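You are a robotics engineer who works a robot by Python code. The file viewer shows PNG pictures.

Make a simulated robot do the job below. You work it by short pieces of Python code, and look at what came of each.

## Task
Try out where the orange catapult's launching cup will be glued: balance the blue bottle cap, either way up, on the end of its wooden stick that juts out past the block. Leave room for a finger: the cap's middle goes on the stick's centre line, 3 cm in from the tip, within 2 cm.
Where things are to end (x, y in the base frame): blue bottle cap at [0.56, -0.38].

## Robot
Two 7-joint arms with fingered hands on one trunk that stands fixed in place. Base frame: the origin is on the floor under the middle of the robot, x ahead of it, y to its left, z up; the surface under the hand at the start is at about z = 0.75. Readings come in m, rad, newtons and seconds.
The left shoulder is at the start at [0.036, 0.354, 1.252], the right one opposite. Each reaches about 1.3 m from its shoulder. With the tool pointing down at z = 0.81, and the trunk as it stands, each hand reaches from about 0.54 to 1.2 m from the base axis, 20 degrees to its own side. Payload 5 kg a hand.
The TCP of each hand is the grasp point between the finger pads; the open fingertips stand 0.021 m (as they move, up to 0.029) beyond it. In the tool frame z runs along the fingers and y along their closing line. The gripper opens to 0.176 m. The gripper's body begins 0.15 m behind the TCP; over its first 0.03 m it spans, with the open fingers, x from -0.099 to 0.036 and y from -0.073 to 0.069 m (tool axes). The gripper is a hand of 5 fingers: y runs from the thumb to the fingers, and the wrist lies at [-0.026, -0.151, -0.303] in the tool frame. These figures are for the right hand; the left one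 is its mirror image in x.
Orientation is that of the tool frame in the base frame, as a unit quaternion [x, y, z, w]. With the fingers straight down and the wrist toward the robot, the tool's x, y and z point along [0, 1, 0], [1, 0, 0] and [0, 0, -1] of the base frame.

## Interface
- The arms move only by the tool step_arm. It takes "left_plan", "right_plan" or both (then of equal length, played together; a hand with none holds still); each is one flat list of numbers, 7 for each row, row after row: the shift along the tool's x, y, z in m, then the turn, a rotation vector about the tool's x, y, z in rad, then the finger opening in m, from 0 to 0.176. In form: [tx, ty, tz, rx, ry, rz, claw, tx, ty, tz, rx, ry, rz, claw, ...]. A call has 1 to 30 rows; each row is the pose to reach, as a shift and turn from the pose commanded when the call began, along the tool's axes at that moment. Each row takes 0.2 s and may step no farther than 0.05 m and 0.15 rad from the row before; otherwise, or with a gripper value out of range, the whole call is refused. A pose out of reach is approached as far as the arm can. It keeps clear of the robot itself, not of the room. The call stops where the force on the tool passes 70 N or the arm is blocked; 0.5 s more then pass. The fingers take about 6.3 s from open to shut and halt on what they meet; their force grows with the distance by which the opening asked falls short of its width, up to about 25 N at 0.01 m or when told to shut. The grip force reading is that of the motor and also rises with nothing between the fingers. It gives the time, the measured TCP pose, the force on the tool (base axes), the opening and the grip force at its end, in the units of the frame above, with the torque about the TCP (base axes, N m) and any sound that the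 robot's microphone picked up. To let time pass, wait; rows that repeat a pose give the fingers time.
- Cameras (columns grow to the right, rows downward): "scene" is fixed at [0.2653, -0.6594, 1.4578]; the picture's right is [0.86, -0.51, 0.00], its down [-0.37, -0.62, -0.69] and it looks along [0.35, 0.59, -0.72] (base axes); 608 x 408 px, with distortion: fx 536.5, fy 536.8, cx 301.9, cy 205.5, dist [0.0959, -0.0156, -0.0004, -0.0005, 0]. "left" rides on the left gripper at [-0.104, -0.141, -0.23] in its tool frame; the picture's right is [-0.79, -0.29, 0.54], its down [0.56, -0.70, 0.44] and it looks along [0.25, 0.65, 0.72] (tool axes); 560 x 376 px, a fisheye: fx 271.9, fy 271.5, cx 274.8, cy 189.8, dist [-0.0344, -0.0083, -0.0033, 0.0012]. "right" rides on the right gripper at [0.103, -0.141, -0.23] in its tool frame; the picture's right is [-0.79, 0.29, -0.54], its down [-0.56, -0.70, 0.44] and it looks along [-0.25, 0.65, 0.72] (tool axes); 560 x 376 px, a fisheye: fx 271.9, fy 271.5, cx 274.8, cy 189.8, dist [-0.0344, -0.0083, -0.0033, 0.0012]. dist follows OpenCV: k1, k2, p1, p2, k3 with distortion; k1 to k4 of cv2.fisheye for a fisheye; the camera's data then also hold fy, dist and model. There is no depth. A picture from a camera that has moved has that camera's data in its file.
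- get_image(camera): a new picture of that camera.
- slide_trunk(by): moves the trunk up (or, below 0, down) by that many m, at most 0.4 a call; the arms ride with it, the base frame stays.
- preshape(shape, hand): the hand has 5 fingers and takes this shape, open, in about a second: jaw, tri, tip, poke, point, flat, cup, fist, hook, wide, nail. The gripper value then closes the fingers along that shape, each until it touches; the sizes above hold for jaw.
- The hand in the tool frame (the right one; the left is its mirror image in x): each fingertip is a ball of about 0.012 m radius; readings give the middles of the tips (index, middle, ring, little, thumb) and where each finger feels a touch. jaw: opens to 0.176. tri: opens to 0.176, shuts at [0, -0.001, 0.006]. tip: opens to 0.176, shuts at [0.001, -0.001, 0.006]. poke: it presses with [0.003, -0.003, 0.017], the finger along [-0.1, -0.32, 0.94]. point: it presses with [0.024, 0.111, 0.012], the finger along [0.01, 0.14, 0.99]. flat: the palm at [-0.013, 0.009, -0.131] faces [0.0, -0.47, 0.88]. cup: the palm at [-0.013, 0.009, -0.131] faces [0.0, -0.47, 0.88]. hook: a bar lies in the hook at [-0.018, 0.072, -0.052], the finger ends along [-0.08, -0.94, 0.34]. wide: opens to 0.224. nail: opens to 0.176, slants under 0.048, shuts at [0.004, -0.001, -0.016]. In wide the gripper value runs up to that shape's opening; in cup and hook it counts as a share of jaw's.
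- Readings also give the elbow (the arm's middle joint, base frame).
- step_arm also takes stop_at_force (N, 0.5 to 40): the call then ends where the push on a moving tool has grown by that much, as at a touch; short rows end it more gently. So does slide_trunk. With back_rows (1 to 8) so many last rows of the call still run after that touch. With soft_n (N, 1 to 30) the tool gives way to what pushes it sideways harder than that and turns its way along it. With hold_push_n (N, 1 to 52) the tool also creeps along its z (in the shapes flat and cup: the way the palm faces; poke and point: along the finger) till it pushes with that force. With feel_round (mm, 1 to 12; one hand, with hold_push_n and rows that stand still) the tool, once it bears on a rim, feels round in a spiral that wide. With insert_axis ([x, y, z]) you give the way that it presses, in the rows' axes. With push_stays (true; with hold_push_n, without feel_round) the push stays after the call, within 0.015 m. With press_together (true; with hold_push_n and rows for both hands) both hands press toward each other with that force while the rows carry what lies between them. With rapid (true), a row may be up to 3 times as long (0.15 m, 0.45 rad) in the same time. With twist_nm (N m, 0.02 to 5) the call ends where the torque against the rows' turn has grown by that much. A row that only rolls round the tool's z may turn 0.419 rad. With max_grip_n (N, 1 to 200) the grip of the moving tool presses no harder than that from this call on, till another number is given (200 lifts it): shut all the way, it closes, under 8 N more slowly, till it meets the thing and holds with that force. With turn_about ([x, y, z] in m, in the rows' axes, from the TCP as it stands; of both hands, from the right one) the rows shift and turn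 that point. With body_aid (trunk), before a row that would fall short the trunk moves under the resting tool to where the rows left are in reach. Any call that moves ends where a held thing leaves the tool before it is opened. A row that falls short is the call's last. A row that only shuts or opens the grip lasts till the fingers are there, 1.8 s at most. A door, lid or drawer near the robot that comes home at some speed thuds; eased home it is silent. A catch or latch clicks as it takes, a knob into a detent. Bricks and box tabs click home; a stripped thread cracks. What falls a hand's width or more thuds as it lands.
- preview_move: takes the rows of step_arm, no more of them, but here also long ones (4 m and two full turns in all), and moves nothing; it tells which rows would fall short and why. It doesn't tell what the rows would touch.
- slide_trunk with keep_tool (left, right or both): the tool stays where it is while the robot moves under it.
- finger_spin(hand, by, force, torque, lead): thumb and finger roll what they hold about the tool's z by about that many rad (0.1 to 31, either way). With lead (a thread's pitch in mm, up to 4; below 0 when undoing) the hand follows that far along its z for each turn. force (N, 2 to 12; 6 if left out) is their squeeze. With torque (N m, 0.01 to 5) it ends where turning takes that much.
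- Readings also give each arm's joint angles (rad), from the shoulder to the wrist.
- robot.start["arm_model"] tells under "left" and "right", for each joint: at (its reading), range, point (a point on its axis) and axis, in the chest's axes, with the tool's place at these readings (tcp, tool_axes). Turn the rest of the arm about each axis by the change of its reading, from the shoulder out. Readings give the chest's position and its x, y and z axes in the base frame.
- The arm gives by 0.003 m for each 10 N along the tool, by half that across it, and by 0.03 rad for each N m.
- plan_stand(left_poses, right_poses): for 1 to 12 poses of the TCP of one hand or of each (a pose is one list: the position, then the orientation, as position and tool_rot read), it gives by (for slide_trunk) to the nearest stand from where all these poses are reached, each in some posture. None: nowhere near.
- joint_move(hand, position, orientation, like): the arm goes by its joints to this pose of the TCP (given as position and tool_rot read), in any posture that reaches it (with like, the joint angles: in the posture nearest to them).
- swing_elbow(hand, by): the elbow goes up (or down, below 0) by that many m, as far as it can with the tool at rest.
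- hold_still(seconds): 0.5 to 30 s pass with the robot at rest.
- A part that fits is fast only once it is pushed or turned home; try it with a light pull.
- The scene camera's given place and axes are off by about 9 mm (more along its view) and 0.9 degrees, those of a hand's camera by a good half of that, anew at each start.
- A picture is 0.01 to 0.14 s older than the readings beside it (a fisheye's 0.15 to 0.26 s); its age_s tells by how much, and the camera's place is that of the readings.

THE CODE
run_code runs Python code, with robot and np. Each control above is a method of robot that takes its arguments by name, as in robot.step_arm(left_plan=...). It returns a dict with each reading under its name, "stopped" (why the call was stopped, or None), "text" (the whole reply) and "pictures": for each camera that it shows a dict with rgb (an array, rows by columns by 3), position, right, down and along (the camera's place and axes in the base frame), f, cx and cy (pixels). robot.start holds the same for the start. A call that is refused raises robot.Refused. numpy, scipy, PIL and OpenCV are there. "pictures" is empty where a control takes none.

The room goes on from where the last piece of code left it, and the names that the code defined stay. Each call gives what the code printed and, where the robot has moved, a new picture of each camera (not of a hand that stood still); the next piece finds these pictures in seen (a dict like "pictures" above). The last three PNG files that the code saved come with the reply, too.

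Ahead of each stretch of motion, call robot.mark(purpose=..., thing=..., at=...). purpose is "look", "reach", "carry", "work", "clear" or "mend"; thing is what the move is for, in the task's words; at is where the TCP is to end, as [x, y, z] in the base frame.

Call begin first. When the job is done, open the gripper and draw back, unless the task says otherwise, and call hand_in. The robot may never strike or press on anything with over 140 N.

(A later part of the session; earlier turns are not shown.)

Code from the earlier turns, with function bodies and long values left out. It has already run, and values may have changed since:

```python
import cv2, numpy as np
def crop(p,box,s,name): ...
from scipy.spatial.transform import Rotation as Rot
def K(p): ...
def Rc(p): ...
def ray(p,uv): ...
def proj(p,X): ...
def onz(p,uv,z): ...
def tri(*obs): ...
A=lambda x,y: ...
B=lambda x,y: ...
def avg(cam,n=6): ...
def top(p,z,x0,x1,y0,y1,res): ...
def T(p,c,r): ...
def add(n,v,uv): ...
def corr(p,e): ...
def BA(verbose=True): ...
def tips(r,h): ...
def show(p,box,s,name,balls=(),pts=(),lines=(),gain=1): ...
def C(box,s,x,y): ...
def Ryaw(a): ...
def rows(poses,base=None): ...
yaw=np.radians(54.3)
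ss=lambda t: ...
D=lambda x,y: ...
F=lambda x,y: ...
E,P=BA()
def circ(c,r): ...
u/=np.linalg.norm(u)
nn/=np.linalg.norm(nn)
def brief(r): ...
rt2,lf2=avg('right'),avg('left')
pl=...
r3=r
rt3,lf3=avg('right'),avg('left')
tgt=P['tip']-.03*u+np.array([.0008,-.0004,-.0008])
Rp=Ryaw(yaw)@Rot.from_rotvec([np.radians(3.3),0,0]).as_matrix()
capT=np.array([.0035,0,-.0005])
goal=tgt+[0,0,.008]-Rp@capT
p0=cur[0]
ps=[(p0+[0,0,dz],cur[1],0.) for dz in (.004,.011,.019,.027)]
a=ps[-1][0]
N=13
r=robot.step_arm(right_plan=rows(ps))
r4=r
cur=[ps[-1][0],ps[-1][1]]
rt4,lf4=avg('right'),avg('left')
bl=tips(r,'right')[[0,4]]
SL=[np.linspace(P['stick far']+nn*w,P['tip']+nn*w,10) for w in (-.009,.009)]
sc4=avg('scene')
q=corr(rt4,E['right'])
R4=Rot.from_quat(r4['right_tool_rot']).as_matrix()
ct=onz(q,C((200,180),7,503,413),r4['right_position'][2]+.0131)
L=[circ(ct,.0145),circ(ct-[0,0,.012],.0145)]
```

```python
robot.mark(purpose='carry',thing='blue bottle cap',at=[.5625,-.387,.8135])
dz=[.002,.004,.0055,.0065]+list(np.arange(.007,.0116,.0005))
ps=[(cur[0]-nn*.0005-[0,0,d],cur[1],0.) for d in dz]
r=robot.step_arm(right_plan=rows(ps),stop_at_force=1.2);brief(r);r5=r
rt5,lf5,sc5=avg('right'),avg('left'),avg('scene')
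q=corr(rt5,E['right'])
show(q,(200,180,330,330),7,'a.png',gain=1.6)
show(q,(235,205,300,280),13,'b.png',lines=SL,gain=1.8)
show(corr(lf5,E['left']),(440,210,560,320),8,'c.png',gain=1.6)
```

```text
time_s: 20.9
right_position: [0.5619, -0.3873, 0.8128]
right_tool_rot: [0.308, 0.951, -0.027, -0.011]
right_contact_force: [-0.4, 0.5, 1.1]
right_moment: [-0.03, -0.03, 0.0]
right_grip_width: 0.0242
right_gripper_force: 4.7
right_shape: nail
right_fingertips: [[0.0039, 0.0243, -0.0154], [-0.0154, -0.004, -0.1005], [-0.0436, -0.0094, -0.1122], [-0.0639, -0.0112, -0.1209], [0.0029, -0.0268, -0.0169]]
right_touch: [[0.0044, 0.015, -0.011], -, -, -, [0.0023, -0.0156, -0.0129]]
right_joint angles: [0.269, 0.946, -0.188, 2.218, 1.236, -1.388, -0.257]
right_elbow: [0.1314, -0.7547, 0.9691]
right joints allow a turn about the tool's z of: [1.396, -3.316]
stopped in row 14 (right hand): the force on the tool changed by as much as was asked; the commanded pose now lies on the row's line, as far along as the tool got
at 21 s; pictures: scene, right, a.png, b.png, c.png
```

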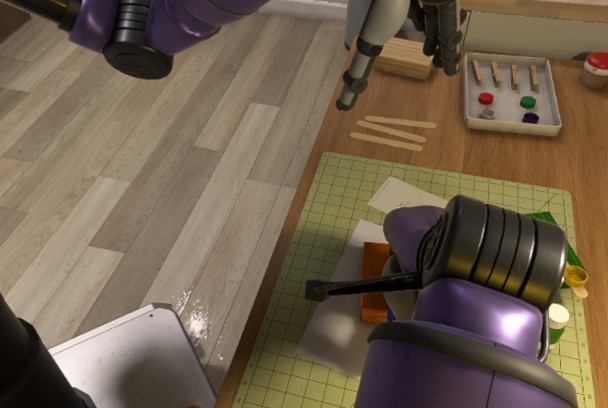

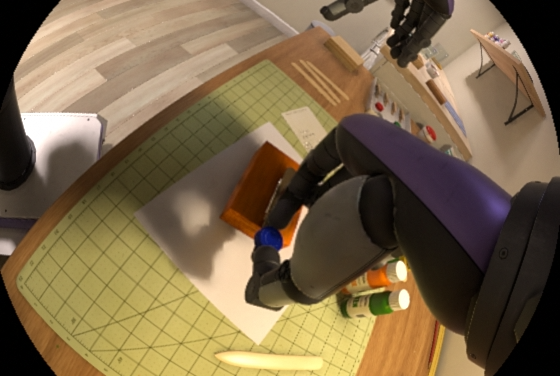

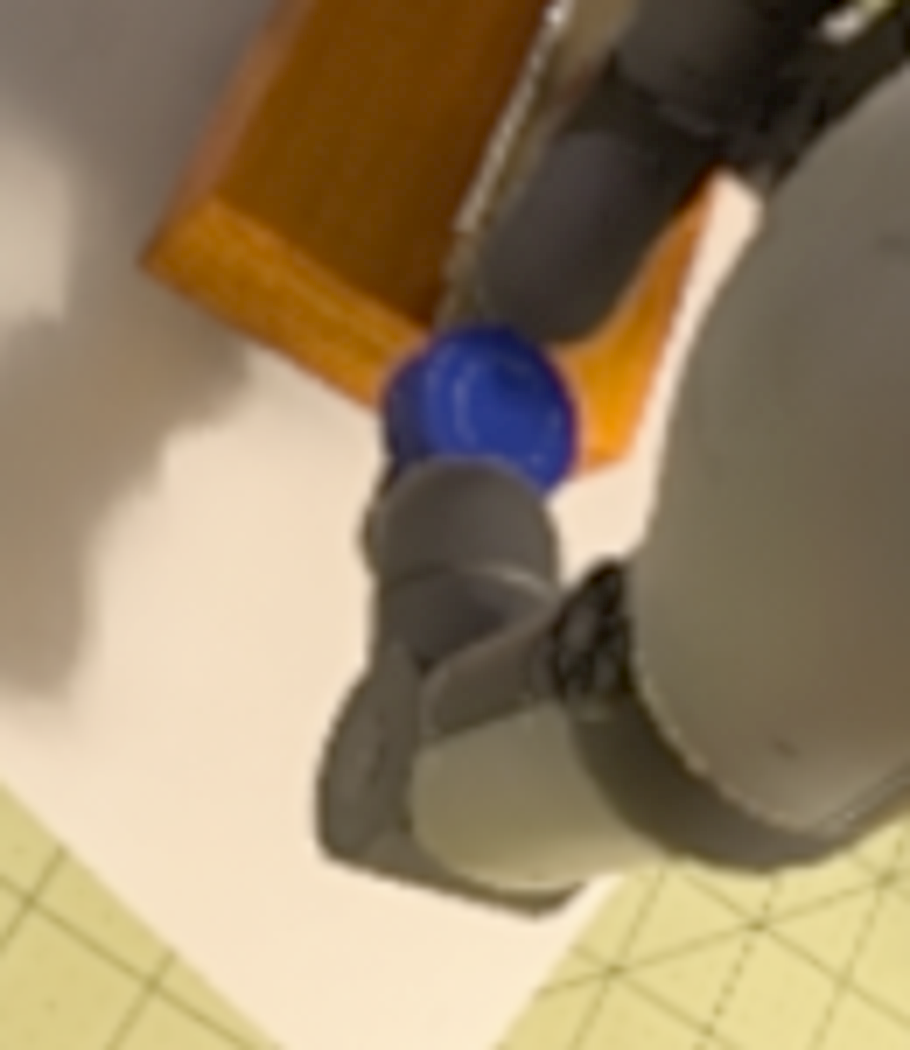

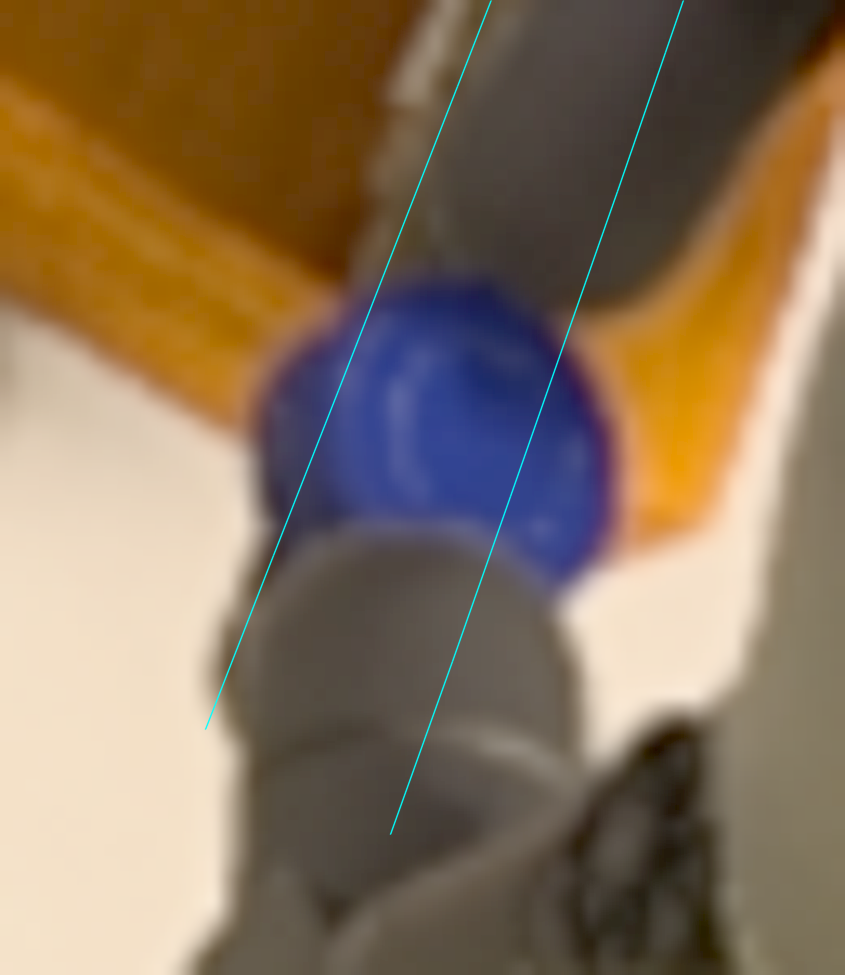

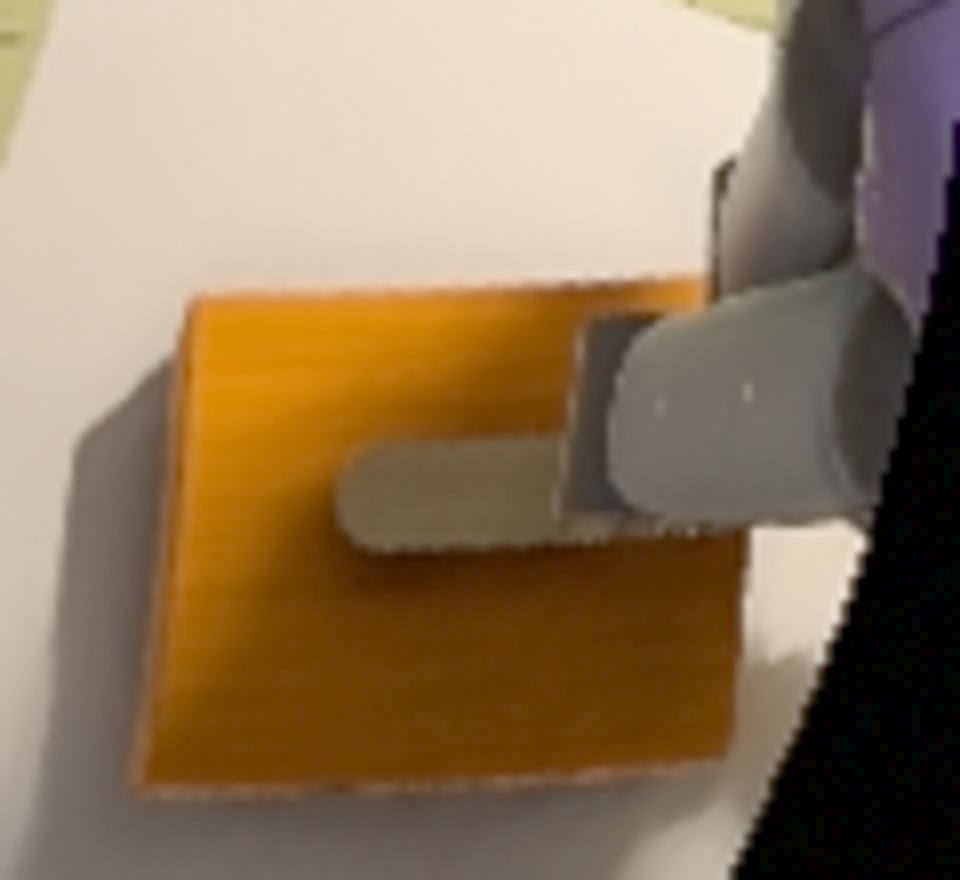

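```python
cur=[np.array(r5['right_position']),Rp]
goal=np.array([.66,-.37,.95])
robot.mark(purpose='clear',thing='blue bottle cap',at=[float(a) for a in goal])
p0=cur[0];up=-Rp[:,2]
ps=[(p0+up*d,Rp,gw) for d,gw in ((0,.028),(0,.032),(0,.036),(0,.042),(.001,.042),(.0025,.042),(.005,.042),(.009,.042),(.015,.042),(.023,.042),(.033,.042))]
a=ps[-1][0];N=12
for i in range(1,N+1):
    t=i/N;s=.7*t+1.5*t*t-1.2*t**3
    c1=a+[0,0,.07];c2=goal+[-.05,-.008,-.01]
    p=(1-s)**3*a+3*(1-s)**2*s*c1+3*(1-s)*s*s*c2+s**3*goal
    ps.append((p,Rp,.042+.0055*max(0,i-1)))
pv=robot.preview_move(right_plan=rows(ps));print(pv['text'])
if 'every row' in pv['text']:
    r=robot.step_arm(right_plan=rows(ps));brief(r);r6=r;cur=[ps[-1][0],Rp]
    rt6,lf6,sc6=avg('right'),avg('left'),avg('scene')
    q=corr(rt6,E['right']);c=proj(q,tgt)[0].astype(int);print(c)
    bx=(c[0]-50,c[1]-80,c[0]+60,c[1]+40)
    show(q,bx,8,'a.png',gain=1.4)
    show(corr(sc6,E['scene']),(350,230,450,350),8,'b.png',gain=1.4)
    show(corr(lf6,E['left']),(440,210,560,320),8,'c.png',gain=1.4)
```

```text
every row is in reach
right fingertips at the last pose, as now bent (base frame): [[0.67, -0.348, 0.962], [0.672, -0.377, 1.049], [0.693, -0.398, 1.061], [0.709, -0.411, 1.07], [0.641, -0.39, 0.967]]
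time_s: 26.7
right_position: [0.6582, -0.3686, 0.9499]
right_tool_rot: [0.308, 0.951, -0.028, -0.012]
right_contact_force: [-0.5, 0.5, 0.1]
right_moment: [-0.04, -0.03, 0.0]
right_grip_width: 0.0996
right_gripper_force: 0.1
right_shape: nail
right_fingertips: [[0.0, 0.063, 0.0064], [-0.016, -0.0071, -0.0828], [-0.0428, -0.0127, -0.0971], [-0.0644, -0.0138, -0.1084], [0.0001, -0.0654, 0.0052]]
right_joint angles: [0.742, 0.831, -0.332, 2.037, 1.325, -1.628, -0.187]
right_elbow: [0.2791, -0.7142, 1.0055]
right joints allow a turn about the tool's z of: [1.92, -2.967]
[160 280]
at 27 s; pictures: scene, right, a.png, b.png, c.png
```

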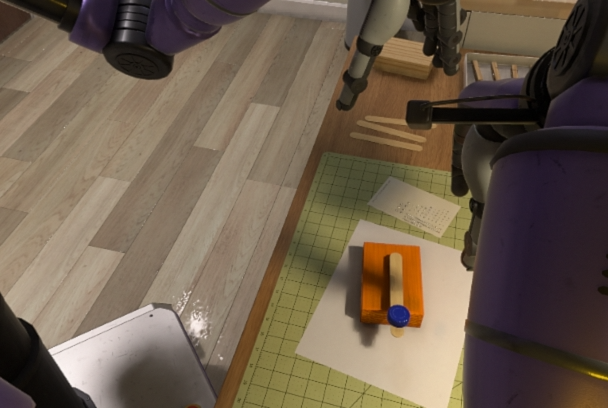

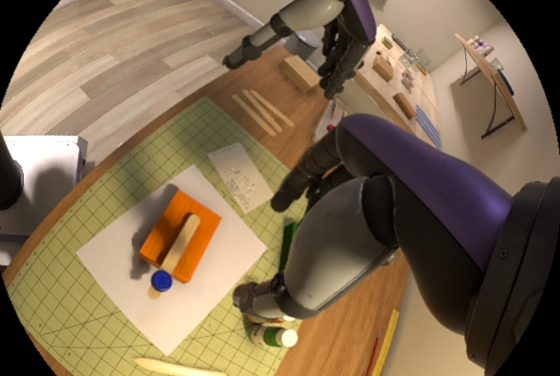

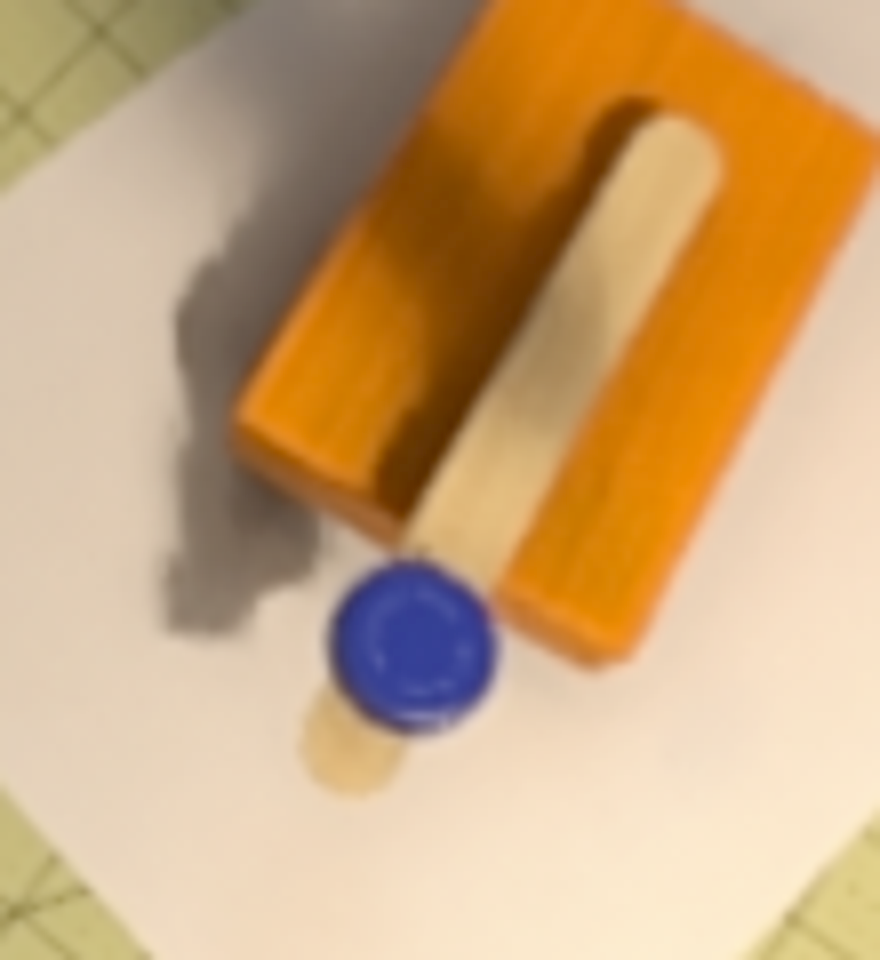

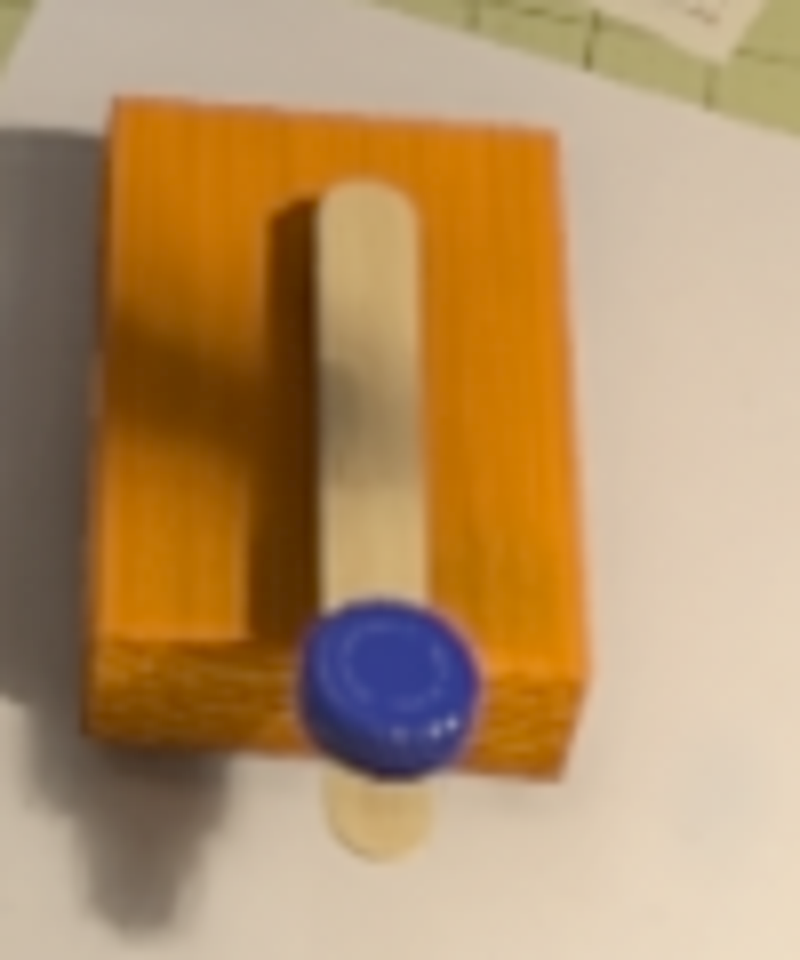

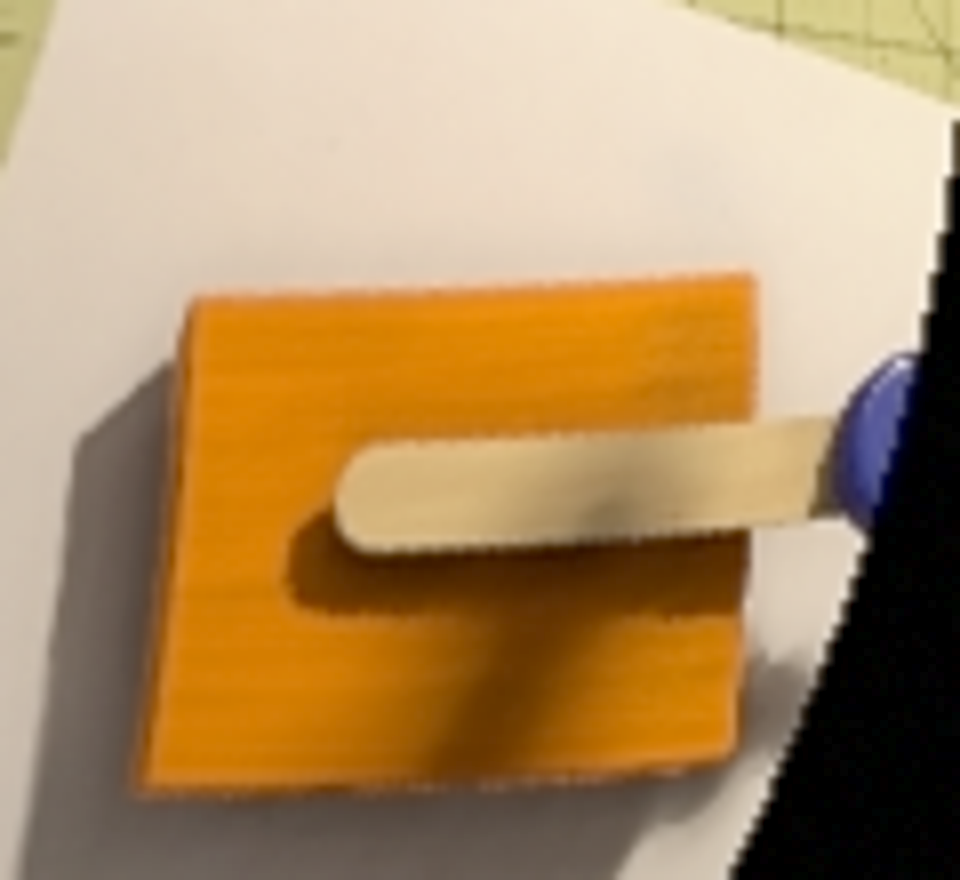

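```python
s6=corr(sc6,E['scene'])
ct,e=tri((q,C(bx,8,416,644)),(s6,C((350,230),8,392,667)))
tp,e2=tri((q,C(bx,8,331,793)),(s6,C((350,230),8,382,861)))
print(ct,e,tp,e2,'from tip',(tp-ct)@u,'lateral',(ct-tp)@nn)
def blue(p):
    a=p['rgb'][295:340,375:420].astype(int);m=(a[...,2]-a[...,0]>30);y,x=np.nonzero(m);return x.mean(),y.mean(),m.sum()
robot.hold_still(seconds=3)
print(blue(sc6),blue(avg('scene')))
```

```text
[ 0.5583 -0.3853  0.827 ] [np.float64(0.0004966789353092061), np.float64(0.0004966789353092935)] [ 0.5402 -0.4089  0.815 ] [np.float64(0.00023106704790482917), np.float64(0.0002310670479047922)] from tip 0.02896323356054432 lateral 0.0006140393842458512
(np.float64(23.530944625407166), np.float64(19.872964169381106), np.int64(307)) (np.float64(23.516233766233768), np.float64(19.896103896103895), np.int64(308))
at 30 s; pictures: scene
```

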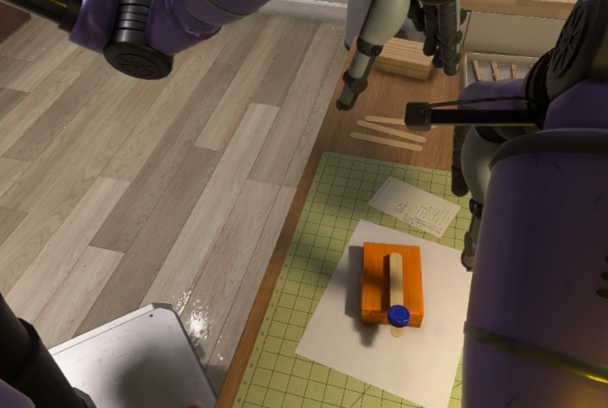

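Request:
hand_in()

```text
Handed in.
```

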